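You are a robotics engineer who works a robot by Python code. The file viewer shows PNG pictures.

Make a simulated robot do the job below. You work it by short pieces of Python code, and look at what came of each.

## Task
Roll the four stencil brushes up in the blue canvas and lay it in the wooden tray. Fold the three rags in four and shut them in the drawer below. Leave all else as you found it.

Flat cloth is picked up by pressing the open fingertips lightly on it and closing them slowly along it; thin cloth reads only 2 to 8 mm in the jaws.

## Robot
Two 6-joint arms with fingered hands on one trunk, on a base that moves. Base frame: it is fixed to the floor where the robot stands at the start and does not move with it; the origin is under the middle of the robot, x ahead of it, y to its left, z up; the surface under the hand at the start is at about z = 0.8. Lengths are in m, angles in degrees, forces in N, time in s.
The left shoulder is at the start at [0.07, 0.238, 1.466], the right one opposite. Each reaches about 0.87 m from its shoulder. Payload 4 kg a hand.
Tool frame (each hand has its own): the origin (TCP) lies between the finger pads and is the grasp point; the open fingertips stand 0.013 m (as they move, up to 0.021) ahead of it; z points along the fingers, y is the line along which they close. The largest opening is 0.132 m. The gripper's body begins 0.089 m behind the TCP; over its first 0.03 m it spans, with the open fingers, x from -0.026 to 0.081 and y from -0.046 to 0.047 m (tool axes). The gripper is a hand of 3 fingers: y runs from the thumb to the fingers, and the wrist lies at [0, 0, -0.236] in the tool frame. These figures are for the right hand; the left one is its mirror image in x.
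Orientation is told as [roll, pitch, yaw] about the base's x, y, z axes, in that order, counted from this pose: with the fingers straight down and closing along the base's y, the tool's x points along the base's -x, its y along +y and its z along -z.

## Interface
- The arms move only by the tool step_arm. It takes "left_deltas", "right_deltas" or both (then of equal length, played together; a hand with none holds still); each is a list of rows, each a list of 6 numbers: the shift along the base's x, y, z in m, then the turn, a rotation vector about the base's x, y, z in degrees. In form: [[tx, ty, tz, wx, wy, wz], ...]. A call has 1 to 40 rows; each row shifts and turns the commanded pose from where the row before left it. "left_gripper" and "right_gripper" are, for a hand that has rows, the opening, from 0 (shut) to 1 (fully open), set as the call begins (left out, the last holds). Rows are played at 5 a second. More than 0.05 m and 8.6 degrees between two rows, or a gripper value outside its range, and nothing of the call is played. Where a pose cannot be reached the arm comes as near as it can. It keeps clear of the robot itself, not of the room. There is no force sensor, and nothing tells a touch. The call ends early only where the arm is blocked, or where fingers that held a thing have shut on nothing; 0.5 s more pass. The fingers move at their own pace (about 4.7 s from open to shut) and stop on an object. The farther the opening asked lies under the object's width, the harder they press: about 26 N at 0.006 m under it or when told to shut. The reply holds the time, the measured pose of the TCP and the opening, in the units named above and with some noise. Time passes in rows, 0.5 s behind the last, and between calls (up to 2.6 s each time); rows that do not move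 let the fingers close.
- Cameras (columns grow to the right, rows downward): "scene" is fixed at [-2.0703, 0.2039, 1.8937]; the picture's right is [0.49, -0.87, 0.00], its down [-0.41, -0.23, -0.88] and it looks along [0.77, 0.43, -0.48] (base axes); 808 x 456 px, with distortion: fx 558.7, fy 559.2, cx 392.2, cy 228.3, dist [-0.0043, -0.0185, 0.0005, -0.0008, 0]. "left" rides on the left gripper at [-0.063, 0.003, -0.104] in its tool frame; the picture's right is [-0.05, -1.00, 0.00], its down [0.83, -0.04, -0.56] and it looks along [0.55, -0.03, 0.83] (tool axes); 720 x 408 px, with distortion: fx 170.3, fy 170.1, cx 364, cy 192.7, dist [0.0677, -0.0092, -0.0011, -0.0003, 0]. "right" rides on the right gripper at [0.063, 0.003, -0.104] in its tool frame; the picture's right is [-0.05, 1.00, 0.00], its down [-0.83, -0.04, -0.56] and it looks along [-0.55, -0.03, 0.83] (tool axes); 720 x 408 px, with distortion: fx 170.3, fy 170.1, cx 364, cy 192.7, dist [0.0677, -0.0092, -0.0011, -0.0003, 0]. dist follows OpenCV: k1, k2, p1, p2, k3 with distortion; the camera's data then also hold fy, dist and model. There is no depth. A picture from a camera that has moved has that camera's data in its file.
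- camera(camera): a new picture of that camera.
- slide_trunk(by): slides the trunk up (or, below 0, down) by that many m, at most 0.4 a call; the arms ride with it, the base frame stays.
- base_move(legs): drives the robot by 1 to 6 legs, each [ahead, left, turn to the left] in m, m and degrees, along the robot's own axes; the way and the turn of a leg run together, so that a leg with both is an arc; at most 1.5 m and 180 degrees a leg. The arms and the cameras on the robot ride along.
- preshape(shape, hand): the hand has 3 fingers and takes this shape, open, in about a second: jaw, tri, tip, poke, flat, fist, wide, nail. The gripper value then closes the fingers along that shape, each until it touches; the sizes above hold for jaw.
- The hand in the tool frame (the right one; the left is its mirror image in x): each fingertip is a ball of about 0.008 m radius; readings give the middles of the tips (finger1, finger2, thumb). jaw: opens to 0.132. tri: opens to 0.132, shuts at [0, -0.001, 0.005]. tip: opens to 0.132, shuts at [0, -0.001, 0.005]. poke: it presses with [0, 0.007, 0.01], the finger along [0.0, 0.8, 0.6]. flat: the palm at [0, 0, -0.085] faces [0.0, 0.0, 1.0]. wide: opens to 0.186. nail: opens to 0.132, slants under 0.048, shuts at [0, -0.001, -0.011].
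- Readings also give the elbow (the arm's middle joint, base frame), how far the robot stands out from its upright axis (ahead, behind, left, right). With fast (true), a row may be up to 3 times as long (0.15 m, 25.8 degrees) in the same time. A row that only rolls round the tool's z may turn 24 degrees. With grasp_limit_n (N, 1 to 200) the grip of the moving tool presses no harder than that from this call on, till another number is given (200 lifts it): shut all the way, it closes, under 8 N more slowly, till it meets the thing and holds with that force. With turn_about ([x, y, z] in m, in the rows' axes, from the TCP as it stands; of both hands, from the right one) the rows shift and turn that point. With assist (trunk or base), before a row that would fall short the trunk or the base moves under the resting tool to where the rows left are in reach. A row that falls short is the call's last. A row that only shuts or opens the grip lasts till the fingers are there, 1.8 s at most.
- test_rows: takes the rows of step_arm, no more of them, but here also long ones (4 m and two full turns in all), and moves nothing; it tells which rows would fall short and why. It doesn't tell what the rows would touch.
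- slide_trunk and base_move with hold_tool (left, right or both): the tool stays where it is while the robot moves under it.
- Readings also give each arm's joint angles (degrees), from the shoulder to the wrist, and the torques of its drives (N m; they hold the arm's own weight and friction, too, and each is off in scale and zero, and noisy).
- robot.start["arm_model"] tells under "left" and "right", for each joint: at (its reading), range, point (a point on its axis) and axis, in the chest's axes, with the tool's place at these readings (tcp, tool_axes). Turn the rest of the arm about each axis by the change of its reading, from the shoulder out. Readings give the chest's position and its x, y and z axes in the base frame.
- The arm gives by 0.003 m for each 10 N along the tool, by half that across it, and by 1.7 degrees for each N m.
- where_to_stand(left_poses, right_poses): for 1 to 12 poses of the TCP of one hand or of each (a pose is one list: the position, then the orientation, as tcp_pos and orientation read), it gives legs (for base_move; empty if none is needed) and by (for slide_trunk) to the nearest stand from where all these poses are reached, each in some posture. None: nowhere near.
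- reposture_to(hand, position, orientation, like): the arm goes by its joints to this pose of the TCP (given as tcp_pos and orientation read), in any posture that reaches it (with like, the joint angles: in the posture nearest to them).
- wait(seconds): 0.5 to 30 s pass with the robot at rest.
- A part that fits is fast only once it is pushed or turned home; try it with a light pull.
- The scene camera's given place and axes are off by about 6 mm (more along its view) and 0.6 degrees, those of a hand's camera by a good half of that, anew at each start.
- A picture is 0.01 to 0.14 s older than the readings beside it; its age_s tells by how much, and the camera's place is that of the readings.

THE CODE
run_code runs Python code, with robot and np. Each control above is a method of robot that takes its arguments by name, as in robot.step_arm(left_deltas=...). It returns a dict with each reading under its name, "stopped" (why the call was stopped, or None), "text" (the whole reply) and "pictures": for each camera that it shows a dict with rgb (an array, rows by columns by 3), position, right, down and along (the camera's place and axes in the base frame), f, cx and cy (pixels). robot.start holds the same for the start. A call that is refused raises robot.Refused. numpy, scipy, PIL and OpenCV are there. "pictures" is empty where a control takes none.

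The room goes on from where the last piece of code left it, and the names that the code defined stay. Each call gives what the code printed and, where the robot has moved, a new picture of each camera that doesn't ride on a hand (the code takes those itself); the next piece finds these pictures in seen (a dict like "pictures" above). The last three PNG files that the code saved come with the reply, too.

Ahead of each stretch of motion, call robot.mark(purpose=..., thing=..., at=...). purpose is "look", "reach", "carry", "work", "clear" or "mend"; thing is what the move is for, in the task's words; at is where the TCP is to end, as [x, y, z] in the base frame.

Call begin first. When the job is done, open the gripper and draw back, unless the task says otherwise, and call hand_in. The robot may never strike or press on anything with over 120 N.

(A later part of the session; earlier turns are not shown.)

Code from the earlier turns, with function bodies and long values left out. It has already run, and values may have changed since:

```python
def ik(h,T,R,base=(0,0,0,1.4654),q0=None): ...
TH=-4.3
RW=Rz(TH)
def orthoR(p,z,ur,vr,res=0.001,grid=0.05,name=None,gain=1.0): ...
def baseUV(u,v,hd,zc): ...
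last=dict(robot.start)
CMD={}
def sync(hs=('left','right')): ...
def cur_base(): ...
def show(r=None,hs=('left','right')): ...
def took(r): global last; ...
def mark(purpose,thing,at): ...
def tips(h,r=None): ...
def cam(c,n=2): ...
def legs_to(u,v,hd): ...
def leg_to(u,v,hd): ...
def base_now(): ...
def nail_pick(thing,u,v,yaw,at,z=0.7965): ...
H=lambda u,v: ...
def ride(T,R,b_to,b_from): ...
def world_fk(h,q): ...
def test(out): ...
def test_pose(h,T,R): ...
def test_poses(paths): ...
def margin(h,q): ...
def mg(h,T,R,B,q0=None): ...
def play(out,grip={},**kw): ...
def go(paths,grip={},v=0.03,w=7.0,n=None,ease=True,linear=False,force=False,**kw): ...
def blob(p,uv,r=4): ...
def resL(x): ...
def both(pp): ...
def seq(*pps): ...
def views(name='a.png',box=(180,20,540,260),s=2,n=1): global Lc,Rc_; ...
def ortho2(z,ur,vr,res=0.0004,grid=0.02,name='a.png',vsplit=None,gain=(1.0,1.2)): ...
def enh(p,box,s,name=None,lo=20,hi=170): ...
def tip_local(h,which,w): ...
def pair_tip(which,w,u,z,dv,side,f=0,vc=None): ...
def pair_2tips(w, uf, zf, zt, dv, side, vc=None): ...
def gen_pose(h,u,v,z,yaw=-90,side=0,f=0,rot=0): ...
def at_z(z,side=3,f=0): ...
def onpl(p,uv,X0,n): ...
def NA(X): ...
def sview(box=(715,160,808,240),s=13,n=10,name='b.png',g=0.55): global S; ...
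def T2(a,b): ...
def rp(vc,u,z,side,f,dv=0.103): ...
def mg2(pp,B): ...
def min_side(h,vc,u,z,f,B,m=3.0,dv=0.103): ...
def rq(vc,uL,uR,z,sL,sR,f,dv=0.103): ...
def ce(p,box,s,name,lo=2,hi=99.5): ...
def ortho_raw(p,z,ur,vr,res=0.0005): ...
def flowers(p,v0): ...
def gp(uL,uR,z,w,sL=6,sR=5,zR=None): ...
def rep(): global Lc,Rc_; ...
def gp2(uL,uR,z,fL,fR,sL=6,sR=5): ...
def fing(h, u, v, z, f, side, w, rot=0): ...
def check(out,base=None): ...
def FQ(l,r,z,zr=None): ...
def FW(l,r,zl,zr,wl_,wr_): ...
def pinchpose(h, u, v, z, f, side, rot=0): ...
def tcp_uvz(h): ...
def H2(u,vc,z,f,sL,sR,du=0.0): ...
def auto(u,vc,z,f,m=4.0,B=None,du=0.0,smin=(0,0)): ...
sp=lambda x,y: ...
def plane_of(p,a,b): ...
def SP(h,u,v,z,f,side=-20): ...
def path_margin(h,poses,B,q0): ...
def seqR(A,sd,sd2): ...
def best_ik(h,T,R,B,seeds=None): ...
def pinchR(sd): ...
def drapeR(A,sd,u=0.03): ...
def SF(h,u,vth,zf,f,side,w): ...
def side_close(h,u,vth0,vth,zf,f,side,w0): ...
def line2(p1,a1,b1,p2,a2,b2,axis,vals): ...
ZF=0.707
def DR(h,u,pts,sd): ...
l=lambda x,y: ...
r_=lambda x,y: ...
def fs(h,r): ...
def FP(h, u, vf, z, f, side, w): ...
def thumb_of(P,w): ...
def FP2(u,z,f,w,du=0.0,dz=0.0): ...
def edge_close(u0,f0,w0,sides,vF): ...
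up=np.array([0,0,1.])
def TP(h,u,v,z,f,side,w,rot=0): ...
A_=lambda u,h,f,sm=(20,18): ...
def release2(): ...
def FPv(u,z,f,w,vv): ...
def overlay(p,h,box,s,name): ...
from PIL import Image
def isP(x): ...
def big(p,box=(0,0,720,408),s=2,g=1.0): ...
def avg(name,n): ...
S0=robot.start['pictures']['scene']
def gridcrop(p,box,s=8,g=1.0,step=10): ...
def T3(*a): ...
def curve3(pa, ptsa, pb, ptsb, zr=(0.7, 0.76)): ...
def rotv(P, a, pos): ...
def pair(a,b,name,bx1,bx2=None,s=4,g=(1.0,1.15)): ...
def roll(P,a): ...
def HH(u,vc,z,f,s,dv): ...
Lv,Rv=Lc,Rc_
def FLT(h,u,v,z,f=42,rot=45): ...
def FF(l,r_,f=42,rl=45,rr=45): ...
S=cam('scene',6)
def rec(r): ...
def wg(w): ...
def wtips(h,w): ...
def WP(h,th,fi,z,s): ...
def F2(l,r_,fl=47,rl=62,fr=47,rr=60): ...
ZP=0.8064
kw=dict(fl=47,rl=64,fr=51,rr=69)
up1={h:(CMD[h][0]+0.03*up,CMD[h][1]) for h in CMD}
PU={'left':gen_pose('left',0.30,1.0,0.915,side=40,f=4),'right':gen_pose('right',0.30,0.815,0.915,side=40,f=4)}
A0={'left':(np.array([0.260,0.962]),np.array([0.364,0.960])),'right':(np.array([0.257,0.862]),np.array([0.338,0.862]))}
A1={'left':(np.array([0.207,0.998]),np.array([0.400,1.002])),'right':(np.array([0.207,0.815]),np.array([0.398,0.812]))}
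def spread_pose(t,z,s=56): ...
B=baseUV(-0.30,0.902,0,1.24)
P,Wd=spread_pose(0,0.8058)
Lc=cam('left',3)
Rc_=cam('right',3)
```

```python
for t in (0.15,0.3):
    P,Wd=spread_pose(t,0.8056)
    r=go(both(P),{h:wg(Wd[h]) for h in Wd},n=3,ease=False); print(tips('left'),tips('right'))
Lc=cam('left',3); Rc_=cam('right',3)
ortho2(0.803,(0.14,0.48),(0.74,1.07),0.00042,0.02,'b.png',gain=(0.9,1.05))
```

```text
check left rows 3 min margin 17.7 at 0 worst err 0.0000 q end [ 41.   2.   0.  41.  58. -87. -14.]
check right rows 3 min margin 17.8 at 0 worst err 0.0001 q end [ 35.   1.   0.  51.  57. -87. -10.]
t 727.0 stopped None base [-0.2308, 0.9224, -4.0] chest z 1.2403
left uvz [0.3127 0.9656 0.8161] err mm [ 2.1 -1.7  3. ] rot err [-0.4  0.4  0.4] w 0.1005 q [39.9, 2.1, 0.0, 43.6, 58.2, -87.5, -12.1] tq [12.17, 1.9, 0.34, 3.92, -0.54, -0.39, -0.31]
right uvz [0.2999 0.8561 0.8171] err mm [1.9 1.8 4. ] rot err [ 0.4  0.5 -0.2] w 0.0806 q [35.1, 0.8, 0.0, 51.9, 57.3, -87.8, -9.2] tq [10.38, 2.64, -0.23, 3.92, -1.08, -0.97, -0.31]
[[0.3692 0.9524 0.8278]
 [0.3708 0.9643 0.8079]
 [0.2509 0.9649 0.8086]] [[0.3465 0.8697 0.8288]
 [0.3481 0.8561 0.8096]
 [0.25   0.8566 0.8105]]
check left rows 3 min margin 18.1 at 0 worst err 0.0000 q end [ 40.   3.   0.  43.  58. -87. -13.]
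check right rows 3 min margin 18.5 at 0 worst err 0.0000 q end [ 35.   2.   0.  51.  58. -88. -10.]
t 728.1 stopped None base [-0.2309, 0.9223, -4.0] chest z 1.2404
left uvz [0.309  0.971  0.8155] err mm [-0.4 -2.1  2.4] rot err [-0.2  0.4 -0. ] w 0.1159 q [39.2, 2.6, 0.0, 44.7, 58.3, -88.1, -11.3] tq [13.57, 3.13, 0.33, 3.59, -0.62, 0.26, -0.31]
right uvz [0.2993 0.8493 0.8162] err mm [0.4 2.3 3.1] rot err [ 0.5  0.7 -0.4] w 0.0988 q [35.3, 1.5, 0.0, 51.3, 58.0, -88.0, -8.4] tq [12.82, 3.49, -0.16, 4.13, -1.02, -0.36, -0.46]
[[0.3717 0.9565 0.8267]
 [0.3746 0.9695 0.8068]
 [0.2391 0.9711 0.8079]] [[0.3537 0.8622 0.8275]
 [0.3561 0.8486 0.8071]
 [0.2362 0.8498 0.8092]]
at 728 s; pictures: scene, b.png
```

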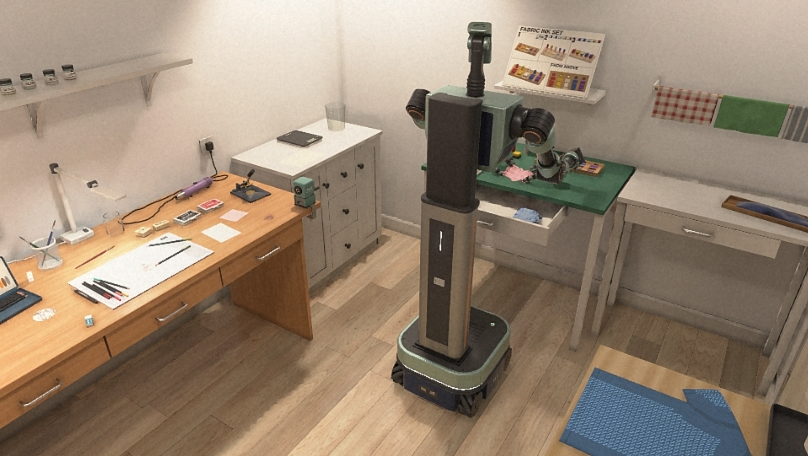

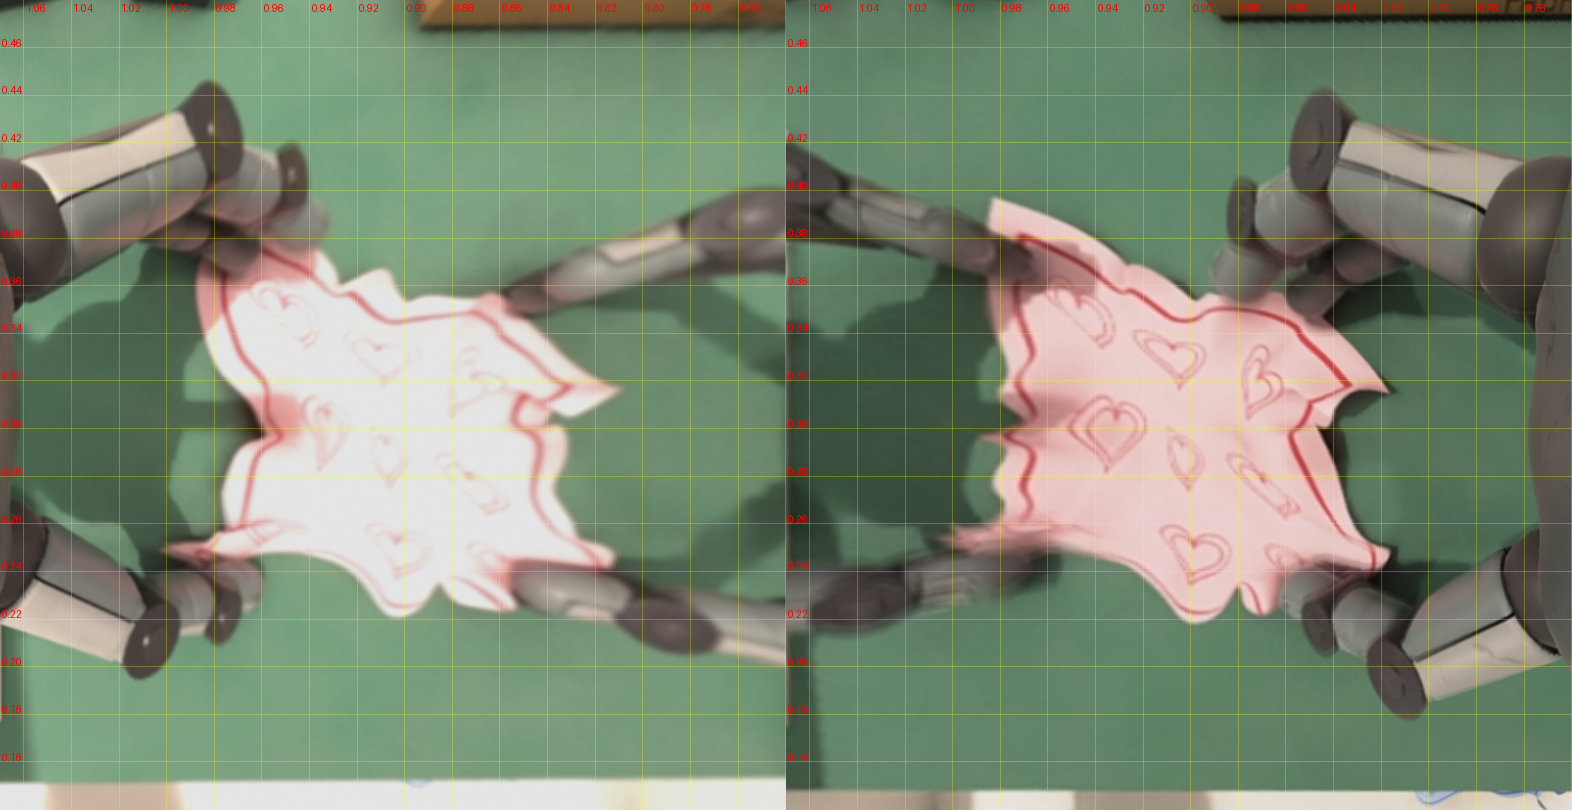

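```python
import inspect
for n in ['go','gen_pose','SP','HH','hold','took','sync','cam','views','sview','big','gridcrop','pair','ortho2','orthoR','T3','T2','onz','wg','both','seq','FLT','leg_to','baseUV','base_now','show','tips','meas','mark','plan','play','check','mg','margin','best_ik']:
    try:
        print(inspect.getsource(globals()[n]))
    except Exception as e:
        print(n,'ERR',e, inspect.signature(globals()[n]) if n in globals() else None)
```

```text
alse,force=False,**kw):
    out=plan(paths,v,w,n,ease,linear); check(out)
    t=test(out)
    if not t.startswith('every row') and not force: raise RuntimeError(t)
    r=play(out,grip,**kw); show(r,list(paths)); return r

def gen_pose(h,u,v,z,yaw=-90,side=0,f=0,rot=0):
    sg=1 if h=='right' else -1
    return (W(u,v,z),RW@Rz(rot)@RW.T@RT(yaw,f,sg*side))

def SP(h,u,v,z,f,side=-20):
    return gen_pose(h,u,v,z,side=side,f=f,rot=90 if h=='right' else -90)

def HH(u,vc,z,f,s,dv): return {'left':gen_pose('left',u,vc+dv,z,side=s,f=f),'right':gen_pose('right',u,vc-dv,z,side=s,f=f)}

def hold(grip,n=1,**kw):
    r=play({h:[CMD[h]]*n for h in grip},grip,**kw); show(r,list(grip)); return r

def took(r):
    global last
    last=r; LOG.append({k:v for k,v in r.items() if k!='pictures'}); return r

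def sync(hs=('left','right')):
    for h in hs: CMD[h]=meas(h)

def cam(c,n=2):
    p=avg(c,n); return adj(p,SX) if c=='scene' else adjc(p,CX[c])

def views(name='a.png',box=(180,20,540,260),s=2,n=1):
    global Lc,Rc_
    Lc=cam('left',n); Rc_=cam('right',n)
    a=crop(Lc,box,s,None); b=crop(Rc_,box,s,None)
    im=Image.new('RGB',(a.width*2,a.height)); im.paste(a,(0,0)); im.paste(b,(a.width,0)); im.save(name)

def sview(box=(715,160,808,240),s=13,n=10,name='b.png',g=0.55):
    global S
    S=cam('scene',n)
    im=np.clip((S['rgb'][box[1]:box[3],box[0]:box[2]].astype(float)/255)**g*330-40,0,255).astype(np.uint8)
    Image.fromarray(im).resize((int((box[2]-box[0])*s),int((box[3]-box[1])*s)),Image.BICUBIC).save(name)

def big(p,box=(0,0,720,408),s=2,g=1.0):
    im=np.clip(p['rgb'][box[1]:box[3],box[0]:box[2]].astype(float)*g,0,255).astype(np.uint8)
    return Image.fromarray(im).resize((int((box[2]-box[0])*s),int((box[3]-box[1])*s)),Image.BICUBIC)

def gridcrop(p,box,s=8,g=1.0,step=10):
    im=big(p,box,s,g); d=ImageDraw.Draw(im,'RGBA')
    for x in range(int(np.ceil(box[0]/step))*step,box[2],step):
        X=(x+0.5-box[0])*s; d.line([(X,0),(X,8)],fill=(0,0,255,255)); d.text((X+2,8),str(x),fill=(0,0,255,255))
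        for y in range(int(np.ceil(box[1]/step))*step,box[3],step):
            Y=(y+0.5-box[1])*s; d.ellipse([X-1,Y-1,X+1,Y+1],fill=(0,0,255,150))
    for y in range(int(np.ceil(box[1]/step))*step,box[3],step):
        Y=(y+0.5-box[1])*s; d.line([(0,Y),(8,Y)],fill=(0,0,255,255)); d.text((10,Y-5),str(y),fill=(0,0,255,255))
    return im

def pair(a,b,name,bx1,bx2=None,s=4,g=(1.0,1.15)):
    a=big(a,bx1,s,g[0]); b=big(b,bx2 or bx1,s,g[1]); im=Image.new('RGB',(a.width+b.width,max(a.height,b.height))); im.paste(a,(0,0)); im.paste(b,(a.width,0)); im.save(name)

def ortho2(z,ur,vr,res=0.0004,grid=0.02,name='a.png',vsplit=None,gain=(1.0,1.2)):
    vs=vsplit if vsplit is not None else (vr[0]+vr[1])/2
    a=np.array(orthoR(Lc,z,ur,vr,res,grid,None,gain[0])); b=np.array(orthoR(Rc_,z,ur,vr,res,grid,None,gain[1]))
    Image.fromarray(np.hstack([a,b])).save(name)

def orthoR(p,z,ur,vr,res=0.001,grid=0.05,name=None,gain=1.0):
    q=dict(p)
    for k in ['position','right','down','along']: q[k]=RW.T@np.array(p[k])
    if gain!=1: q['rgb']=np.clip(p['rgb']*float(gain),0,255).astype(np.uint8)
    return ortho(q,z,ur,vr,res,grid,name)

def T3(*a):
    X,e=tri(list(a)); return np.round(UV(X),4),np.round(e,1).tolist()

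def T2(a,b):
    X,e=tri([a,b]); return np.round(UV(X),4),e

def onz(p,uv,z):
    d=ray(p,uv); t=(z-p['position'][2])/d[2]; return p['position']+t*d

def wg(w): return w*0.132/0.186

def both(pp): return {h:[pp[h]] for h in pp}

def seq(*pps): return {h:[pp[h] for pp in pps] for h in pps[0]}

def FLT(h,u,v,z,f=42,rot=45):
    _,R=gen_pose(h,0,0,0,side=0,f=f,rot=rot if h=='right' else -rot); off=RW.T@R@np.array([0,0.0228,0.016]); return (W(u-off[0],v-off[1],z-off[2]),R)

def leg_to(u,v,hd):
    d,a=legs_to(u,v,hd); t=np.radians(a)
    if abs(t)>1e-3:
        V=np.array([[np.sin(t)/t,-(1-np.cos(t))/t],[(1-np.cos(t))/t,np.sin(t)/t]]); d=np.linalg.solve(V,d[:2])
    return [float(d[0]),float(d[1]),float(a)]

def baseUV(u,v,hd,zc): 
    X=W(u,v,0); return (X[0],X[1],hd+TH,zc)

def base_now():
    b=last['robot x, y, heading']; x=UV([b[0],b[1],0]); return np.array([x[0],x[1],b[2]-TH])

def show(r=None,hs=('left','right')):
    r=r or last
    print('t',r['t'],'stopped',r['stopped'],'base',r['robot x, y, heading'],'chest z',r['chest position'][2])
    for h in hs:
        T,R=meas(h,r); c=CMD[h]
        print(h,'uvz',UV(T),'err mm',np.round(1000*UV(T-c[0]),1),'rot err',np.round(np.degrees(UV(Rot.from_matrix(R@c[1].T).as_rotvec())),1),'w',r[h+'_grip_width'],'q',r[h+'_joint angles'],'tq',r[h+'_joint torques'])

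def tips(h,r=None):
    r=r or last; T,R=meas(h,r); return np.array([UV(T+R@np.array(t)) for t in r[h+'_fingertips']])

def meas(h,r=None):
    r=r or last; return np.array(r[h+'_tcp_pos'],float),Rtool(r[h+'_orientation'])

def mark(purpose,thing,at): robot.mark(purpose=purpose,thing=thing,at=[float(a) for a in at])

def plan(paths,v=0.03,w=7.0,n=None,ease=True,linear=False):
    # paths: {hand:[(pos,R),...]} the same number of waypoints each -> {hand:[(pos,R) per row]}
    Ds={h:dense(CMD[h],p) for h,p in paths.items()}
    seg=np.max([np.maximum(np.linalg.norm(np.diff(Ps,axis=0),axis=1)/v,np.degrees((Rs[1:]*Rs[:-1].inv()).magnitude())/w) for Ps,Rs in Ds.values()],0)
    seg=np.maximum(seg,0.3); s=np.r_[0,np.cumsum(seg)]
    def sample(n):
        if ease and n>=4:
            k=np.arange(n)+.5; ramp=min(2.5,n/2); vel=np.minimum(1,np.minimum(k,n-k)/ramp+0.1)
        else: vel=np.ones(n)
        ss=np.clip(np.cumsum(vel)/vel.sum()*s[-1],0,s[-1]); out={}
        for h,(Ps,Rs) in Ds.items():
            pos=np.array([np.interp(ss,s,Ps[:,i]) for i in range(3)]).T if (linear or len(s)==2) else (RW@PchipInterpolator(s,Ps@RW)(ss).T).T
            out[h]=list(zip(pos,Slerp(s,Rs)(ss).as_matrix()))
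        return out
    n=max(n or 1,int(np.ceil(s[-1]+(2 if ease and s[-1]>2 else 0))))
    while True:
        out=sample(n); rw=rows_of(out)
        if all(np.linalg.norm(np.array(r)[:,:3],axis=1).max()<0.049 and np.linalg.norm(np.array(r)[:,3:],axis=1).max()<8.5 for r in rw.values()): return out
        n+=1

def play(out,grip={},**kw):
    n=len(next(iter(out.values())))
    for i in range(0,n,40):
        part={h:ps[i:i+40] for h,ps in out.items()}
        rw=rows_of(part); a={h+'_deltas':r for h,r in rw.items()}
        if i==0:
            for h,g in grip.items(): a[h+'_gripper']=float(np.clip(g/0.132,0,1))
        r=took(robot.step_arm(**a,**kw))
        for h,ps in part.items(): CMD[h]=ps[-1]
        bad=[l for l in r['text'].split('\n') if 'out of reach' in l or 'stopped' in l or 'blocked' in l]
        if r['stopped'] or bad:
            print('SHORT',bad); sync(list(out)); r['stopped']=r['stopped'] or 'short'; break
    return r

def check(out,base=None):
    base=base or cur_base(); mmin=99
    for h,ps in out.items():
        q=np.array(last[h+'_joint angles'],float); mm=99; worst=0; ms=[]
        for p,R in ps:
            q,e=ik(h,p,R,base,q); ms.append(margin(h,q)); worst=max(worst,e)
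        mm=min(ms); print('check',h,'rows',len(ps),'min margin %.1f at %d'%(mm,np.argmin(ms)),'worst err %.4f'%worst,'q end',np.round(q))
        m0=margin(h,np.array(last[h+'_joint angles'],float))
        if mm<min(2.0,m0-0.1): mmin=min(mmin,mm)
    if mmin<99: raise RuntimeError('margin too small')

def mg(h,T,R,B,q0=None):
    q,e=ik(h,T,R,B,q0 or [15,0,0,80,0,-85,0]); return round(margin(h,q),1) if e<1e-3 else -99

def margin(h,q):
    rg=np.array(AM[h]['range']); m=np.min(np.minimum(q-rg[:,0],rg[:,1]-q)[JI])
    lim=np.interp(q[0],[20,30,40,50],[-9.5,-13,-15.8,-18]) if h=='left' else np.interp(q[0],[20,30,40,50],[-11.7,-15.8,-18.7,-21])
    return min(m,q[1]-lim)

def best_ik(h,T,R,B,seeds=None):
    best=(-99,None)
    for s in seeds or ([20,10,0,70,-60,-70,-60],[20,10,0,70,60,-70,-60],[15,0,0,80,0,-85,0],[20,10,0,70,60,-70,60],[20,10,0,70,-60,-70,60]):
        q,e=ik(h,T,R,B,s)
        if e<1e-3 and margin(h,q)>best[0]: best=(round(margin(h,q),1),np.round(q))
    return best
at 728 s; pictures: none, as the robot has not moved
```

```python
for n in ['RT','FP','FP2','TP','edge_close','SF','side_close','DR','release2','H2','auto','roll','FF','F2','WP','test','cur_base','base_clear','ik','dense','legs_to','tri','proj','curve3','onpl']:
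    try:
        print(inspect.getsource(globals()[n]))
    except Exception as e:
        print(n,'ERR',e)
print(RW,TH,ZF)
show()
views('a.png',box=(0,0,720,408),s=1.3)
S=cam('scene',6); big(S,(0,0,808,456),2).save('b.png')
```

```text
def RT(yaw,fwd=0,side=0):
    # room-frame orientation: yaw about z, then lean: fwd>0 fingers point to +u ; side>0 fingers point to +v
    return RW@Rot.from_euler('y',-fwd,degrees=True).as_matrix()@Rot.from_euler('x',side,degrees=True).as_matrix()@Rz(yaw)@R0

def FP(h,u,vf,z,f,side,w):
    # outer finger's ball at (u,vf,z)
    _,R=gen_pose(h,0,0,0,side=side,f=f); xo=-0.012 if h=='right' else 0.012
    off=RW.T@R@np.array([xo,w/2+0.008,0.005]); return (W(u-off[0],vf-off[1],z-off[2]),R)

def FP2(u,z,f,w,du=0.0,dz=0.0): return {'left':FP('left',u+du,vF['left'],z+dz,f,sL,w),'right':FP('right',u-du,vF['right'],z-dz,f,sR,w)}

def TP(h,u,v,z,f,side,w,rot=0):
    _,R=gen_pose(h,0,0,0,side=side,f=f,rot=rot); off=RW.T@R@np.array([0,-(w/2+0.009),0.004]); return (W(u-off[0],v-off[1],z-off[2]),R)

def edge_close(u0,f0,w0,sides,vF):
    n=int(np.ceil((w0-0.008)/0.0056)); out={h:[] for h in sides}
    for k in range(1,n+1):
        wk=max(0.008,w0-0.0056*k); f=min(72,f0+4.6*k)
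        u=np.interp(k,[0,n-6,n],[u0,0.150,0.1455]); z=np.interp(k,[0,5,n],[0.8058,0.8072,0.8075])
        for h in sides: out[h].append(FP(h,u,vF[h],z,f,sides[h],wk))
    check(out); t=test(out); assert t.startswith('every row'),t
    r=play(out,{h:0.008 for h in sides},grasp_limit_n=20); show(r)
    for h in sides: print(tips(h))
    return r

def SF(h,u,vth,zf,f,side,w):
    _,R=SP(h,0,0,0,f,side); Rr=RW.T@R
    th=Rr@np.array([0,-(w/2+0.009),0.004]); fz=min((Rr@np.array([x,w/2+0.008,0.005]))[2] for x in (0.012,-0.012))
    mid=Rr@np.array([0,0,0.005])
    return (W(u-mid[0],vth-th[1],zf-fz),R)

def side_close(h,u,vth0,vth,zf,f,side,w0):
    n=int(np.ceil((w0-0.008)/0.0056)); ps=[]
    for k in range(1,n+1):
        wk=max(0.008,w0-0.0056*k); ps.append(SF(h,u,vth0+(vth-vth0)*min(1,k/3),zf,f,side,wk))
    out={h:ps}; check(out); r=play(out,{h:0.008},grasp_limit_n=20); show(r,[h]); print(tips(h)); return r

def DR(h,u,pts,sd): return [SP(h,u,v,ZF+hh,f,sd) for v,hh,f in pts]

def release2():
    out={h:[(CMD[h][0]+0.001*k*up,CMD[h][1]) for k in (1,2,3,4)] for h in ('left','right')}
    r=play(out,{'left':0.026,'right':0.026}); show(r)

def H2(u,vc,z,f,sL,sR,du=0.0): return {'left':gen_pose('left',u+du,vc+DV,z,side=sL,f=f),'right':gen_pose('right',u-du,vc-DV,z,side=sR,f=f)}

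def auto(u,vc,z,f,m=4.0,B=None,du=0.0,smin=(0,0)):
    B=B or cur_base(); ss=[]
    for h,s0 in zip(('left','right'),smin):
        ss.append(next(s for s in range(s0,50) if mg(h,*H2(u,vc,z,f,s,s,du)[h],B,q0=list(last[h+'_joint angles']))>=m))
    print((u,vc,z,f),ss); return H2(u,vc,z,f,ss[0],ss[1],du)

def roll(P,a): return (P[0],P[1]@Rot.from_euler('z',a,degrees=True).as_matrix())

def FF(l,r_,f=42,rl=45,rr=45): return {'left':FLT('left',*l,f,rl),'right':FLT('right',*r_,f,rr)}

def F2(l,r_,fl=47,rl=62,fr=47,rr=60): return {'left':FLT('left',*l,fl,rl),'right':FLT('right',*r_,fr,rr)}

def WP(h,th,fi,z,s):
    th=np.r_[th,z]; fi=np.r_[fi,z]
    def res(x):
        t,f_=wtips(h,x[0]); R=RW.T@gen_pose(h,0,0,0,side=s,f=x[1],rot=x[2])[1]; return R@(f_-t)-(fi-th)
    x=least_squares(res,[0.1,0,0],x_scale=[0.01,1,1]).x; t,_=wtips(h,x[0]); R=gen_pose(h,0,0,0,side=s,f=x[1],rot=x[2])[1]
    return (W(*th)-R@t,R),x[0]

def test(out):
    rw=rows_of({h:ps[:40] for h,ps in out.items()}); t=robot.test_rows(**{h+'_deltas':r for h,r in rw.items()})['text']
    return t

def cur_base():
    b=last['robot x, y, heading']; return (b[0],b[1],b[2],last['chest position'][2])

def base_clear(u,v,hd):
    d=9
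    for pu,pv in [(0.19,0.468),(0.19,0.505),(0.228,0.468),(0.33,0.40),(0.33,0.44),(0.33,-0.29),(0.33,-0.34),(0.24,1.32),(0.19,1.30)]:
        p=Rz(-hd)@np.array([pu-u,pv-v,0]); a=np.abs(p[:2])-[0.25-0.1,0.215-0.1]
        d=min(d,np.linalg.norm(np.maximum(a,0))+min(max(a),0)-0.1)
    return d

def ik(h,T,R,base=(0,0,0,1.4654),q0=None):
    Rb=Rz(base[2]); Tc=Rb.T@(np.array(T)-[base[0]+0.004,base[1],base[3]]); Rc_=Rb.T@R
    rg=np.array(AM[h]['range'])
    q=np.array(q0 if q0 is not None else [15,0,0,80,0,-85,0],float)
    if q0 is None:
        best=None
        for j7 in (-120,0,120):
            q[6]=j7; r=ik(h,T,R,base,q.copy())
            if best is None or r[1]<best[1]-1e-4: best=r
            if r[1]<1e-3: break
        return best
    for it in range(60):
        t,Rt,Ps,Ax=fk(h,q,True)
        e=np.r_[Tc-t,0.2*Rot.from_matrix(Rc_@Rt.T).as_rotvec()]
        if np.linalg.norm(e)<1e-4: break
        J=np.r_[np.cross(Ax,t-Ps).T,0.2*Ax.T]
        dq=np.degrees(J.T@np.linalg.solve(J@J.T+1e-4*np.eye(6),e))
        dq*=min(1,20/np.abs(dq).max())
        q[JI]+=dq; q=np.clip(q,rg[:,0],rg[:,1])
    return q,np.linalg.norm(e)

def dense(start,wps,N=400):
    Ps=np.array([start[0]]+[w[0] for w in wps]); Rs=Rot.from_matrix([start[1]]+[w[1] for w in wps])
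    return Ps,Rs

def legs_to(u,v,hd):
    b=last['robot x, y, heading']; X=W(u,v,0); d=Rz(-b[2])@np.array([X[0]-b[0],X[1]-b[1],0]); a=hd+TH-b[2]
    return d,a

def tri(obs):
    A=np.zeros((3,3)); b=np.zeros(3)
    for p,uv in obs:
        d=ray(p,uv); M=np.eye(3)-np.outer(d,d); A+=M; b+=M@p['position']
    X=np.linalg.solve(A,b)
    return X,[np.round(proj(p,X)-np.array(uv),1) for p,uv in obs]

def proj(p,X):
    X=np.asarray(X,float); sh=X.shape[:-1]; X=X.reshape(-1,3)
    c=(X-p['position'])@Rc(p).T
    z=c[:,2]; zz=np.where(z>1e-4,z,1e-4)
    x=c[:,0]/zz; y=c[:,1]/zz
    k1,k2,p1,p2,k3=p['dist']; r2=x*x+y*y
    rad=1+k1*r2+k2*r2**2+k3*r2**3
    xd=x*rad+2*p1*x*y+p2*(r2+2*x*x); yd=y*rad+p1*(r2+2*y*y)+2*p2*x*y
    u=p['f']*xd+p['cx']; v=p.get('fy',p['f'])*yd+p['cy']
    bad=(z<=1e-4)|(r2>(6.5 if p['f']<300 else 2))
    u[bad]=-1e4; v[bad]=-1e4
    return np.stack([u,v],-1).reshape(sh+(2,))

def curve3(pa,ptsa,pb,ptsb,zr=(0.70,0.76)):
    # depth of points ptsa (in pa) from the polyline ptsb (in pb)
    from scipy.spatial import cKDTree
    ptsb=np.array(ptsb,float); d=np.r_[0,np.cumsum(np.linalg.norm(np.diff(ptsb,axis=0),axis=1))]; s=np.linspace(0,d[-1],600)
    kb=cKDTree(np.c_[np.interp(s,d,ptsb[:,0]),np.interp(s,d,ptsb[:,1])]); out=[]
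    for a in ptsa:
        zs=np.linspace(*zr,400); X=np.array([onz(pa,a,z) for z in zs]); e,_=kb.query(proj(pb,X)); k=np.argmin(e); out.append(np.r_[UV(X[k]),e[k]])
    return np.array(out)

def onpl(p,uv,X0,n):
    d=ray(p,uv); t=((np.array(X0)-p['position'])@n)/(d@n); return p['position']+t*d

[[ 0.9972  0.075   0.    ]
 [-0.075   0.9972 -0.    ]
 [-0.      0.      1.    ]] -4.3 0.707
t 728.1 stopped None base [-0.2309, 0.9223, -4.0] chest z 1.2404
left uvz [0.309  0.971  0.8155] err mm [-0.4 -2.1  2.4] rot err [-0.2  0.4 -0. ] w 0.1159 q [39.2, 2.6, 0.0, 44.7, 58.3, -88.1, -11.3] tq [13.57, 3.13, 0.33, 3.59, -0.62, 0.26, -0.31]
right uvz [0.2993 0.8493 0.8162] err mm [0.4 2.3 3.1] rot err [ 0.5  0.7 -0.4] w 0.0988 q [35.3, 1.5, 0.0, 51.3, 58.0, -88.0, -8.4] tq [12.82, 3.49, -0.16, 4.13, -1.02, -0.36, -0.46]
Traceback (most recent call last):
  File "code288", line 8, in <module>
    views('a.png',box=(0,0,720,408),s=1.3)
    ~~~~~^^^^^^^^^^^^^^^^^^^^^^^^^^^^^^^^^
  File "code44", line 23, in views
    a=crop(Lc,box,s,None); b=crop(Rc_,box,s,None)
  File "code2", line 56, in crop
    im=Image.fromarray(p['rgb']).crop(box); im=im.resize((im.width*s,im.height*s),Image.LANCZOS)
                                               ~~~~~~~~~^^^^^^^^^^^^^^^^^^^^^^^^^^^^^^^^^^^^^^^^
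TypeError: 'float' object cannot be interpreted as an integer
at 729 s; pictures: none, as the robot has not moved
```

```python
views('a.png',box=(0,0,720,408),s=1)
S=cam('scene',6); big(S,(0,0,808,456),2).save('b.png')
big(S0,(0,0,808,456),2).save('c.png')
print(S['position'],S['along'])
```

```text
[-2.0697  0.2039  1.8922] [ 0.7594  0.4262 -0.4916]
at 729 s; pictures: a.png, b.png, c.png
```

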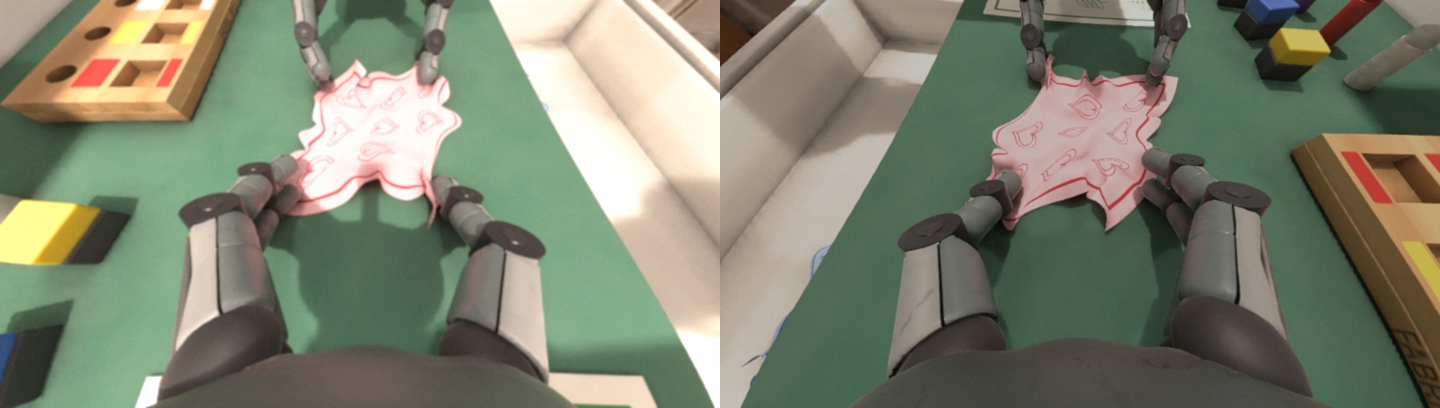

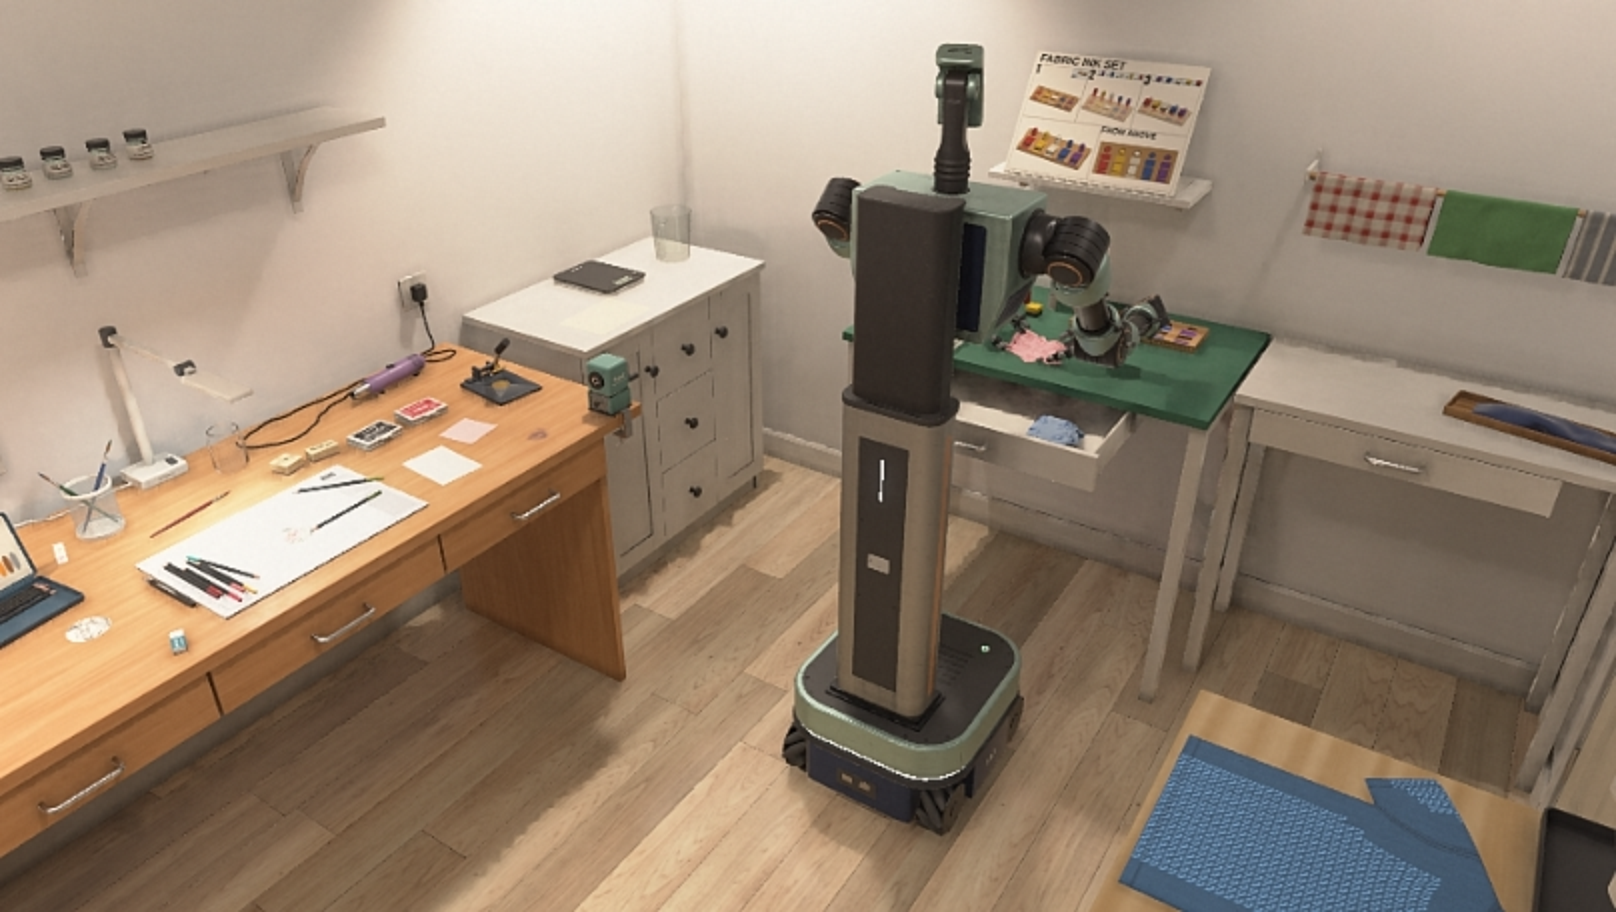

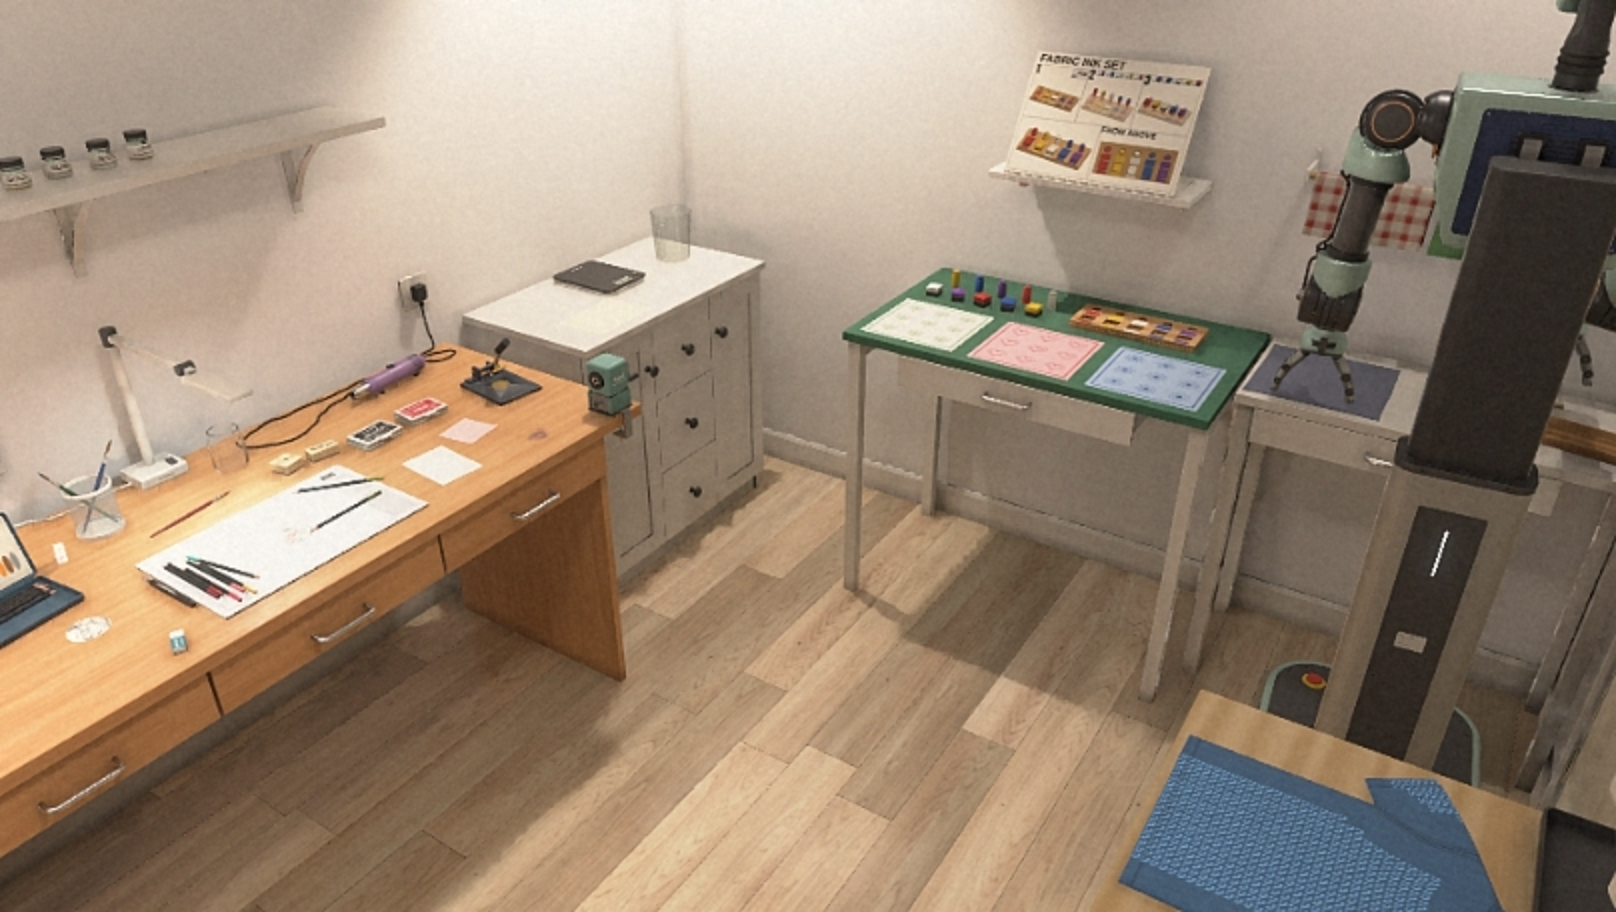

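```python
import linecache,re
ks=sorted([k for k in linecache.cache if k.startswith('code')],key=lambda k:int(k[4:]))
print(len(ks),ks[:3],ks[-3:])
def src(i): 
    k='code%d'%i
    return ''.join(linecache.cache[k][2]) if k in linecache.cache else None
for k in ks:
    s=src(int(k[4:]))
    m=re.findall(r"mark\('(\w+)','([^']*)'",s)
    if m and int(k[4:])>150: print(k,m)
```

```text
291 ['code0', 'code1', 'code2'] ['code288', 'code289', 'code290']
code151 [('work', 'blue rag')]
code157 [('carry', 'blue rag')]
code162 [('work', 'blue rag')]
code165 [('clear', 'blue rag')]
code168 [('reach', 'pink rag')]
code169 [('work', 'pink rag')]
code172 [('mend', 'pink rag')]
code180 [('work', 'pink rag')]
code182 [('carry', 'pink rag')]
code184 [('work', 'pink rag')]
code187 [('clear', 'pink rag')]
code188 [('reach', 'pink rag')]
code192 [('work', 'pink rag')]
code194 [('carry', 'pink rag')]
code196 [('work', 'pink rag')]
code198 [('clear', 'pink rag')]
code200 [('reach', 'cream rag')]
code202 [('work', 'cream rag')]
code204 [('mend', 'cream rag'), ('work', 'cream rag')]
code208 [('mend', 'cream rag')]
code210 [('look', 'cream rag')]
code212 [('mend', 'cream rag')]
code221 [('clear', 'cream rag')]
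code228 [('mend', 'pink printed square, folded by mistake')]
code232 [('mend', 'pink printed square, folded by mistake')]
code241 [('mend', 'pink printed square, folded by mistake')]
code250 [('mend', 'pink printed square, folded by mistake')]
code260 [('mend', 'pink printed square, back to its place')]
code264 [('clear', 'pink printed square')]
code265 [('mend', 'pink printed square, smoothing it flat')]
at 729 s; pictures: none, as the robot has not moved
```

```python
a=orthoR(Lv,0.805,(0.14,0.48),(0.74,1.07),0.0005,0.02,None,1.0); b=orthoR(Rv,0.805,(0.14,0.48),(0.74,1.07),0.0005,0.02,None,1.15)
Image.fromarray(np.hstack([np.array(a),np.array(b)])).save('a.png')
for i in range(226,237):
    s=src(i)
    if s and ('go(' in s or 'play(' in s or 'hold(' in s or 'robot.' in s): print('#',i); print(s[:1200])
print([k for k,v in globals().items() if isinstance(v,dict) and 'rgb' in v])
```

```text
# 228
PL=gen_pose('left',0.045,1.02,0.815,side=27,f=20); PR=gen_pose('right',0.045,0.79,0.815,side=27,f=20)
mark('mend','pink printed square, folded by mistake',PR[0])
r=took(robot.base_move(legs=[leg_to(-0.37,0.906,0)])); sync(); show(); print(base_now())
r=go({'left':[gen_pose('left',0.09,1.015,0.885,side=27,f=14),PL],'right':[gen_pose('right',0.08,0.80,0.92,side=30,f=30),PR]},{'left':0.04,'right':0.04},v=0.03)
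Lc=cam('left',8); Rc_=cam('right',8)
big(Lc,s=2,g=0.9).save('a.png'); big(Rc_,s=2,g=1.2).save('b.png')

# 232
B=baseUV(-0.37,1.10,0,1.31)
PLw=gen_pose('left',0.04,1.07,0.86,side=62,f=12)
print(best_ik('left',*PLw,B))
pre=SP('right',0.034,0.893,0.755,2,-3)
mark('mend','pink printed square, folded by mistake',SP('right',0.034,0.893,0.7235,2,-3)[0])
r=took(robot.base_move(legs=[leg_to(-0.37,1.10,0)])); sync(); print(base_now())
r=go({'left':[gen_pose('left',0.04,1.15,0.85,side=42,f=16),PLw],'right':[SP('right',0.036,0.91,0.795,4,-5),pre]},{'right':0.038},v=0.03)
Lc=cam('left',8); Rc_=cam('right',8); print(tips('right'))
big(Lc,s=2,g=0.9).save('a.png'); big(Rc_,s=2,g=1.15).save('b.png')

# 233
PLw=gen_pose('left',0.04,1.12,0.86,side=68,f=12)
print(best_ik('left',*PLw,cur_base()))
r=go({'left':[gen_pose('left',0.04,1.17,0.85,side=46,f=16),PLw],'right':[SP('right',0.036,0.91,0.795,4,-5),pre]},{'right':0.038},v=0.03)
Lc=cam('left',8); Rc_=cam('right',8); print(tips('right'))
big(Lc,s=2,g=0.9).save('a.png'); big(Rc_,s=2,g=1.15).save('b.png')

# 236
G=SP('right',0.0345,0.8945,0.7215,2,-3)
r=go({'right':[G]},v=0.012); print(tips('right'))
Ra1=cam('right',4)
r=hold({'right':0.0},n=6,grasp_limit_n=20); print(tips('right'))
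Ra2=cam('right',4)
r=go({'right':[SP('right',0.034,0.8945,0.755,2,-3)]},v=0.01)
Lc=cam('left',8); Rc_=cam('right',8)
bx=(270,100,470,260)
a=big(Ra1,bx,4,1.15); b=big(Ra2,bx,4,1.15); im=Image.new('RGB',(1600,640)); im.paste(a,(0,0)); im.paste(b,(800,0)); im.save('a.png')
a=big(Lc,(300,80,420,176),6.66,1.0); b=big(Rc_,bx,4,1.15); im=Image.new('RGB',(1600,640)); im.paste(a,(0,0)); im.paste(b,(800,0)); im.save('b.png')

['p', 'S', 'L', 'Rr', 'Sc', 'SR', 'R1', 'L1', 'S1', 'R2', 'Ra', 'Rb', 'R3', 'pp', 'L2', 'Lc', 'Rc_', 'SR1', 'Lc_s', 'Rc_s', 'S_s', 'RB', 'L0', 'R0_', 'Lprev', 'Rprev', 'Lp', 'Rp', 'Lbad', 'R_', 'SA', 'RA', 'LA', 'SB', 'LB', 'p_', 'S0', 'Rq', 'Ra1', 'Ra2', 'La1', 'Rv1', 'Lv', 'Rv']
at 729 s; pictures: a.png
```

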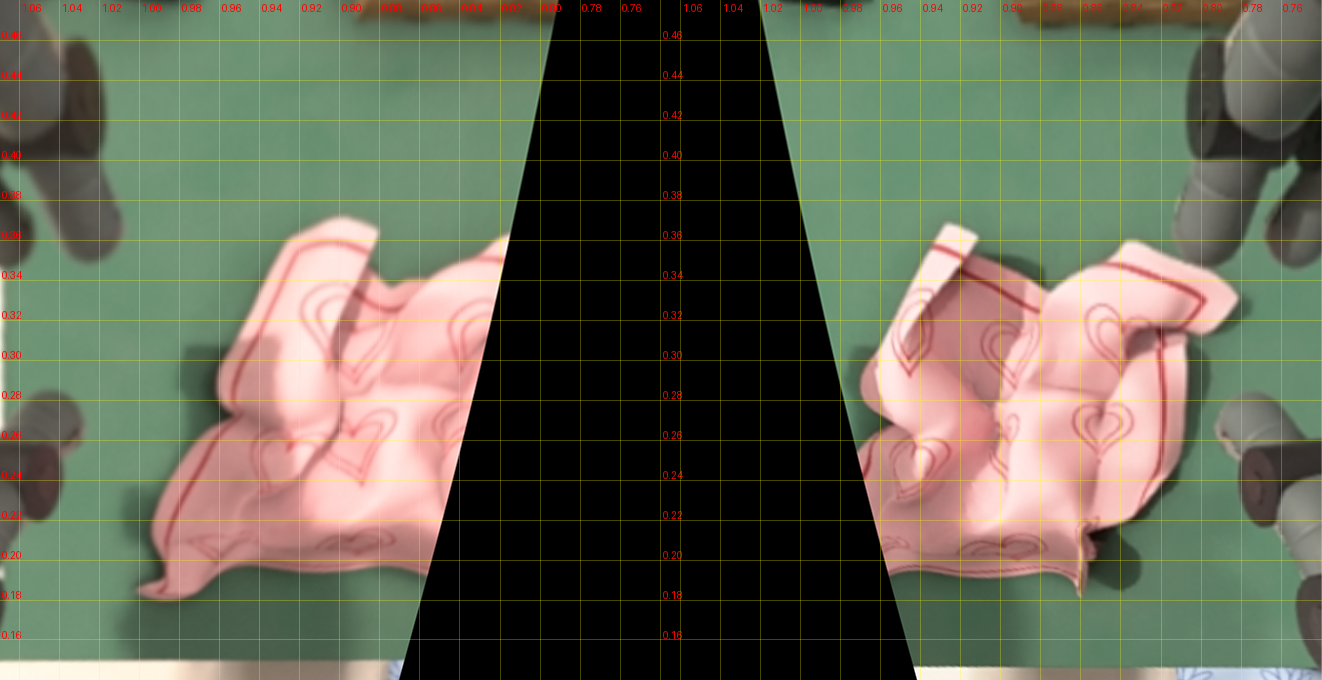

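```python
B=cur_base(); print(base_now())
for zc in (1.24,1.31,1.36):
    B=baseUV(-0.30,0.902,0,zc)
    print(zc,'R pinch',best_ik('right',*SP('right',0.07,0.715,0.7215,2,-3),B), 'R pre',best_ik('right',*SP('right',0.07,0.715,0.80,4,-5),B))
    for sd in (45,55,68):
        print('   L',sd,best_ik('left',*gen_pose('left',0.04,0.90,0.84,side=sd,f=12),B))
B=baseUV(-0.37,0.92,0,1.31)
print(best_ik('right',*SP('right',0.07,0.715,0.7215,2,-3),B),best_ik('left',*gen_pose('left',0.04,0.94,0.86,side=68,f=12),B))
print(RW.T@CMD['left'][1]); print(RW.T@CMD['right'][1])
```

```text
[-0.2994  0.9024  0.3   ]
1.24 R pinch (np.float64(1.0), array([-11., -11.,   0., 112.,  -8., -98., -94.])) R pre (np.float64(-0.3), array([  -9.,  -12.,    0.,  125.,   -8., -111.,  -95.]))
   L 45 (-99, None)
   L 55 (np.float64(-5.1), array([-19., -15.,   0., 121.,  42., -96.,  -5.]))
   L 68 (np.float64(4.4), array([-17.,  -5.,   0., 113.,  63., -89.,  -7.]))
1.31 R pinch (np.float64(3.5), array([-11.,  -8.,   0.,  99.,  -6., -86., -91.])) R pre (np.float64(2.5), array([-12.,  -9.,   0., 115.,  -5., -98., -93.]))
   L 45 (np.float64(-10.1), array([-21., -20.,   0., 115.,  28., -89., -12.]))
   L 55 (np.float64(-1.3), array([-19., -11.,   0., 109.,  46., -86., -12.]))
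   L 68 (np.float64(5.6), array([-16.,  -4.,   0.,  99.,  65., -84., -18.]))
1.36 R pinch (np.float64(4.9), array([ -9.,  -7.,   0.,  89.,  -5., -77., -90.])) R pre (np.float64(4.1), array([-12.,  -8.,   0., 106.,  -3., -89., -92.]))
   L 45 (np.float64(-6.3), array([-20., -16.,   0., 105.,  32., -81., -15.]))
   L 55 (np.float64(0.7), array([-18.,  -9.,   0.,  99.,  48., -79., -18.]))
   L 68 (np.float64(6.3), array([-13.,  -3.,   0.,  87.,  67., -80., -26.]))
(np.float64(7.9), array([  2.,  -4.,   0.,  87.,  -2., -86., -90.])) (np.float64(9.8), array([ -4.,   0.,   0.,  92.,  69., -85., -13.]))
[[ 0.0927  0.9957  0.0064]
 [ 0.5555 -0.0464 -0.8302]
 [-0.8263  0.0805 -0.5574]]
[[-0.1009  0.9948  0.0153]
 [ 0.5553  0.0435  0.8305]
 [ 0.8255  0.0923 -0.5568]]
at 729 s; pictures: none, as the robot has not moved
```

```python
mark('clear','pink printed square',CMD['right'][0]+0.07*up)
r=took(robot.slide_trunk(by=0.07)); sync(); show()
for h in ('left','right'):
    r=took(robot.preshape(shape='jaw',hand=h)); print(h,r[h+'_grip_width'],r['stopped'])
sync()
Lc=cam('left',4); Rc_=cam('right',4)
ortho2(0.805,(0.14,0.48),(0.74,1.07),0.0005,0.02,'a.png')
big(Rc_,s=2,g=1.1).save('b.png')
```

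```text
t 730.5 stopped None base [-0.2309, 0.9223, -4.0] chest z 1.3105
left uvz [0.3089 0.9728 0.8817] err mm [0. 0. 0.] rot err [0. 0. 0.] w 0.1126 q [38.6, 2.8, 0.0, 45.3, 58.2, -87.8, -11.7] tq [16.61, 0.56, 0.31, 5.66, 0.77, -0.23, 0.13]
right uvz [0.2981 0.8471 0.882 ] err mm [0. 0. 0.] rot err [0. 0. 0.] w 0.0955 q [34.7, 1.6, 0.0, 51.8, 57.7, -88.0, -9.2] tq [15.68, -0.26, -0.21, 6.76, 0.71, -0.17, 0.07]
left 0.1313 None
right 0.1313 None
at 732 s; pictures: scene, a.png, b.png
```

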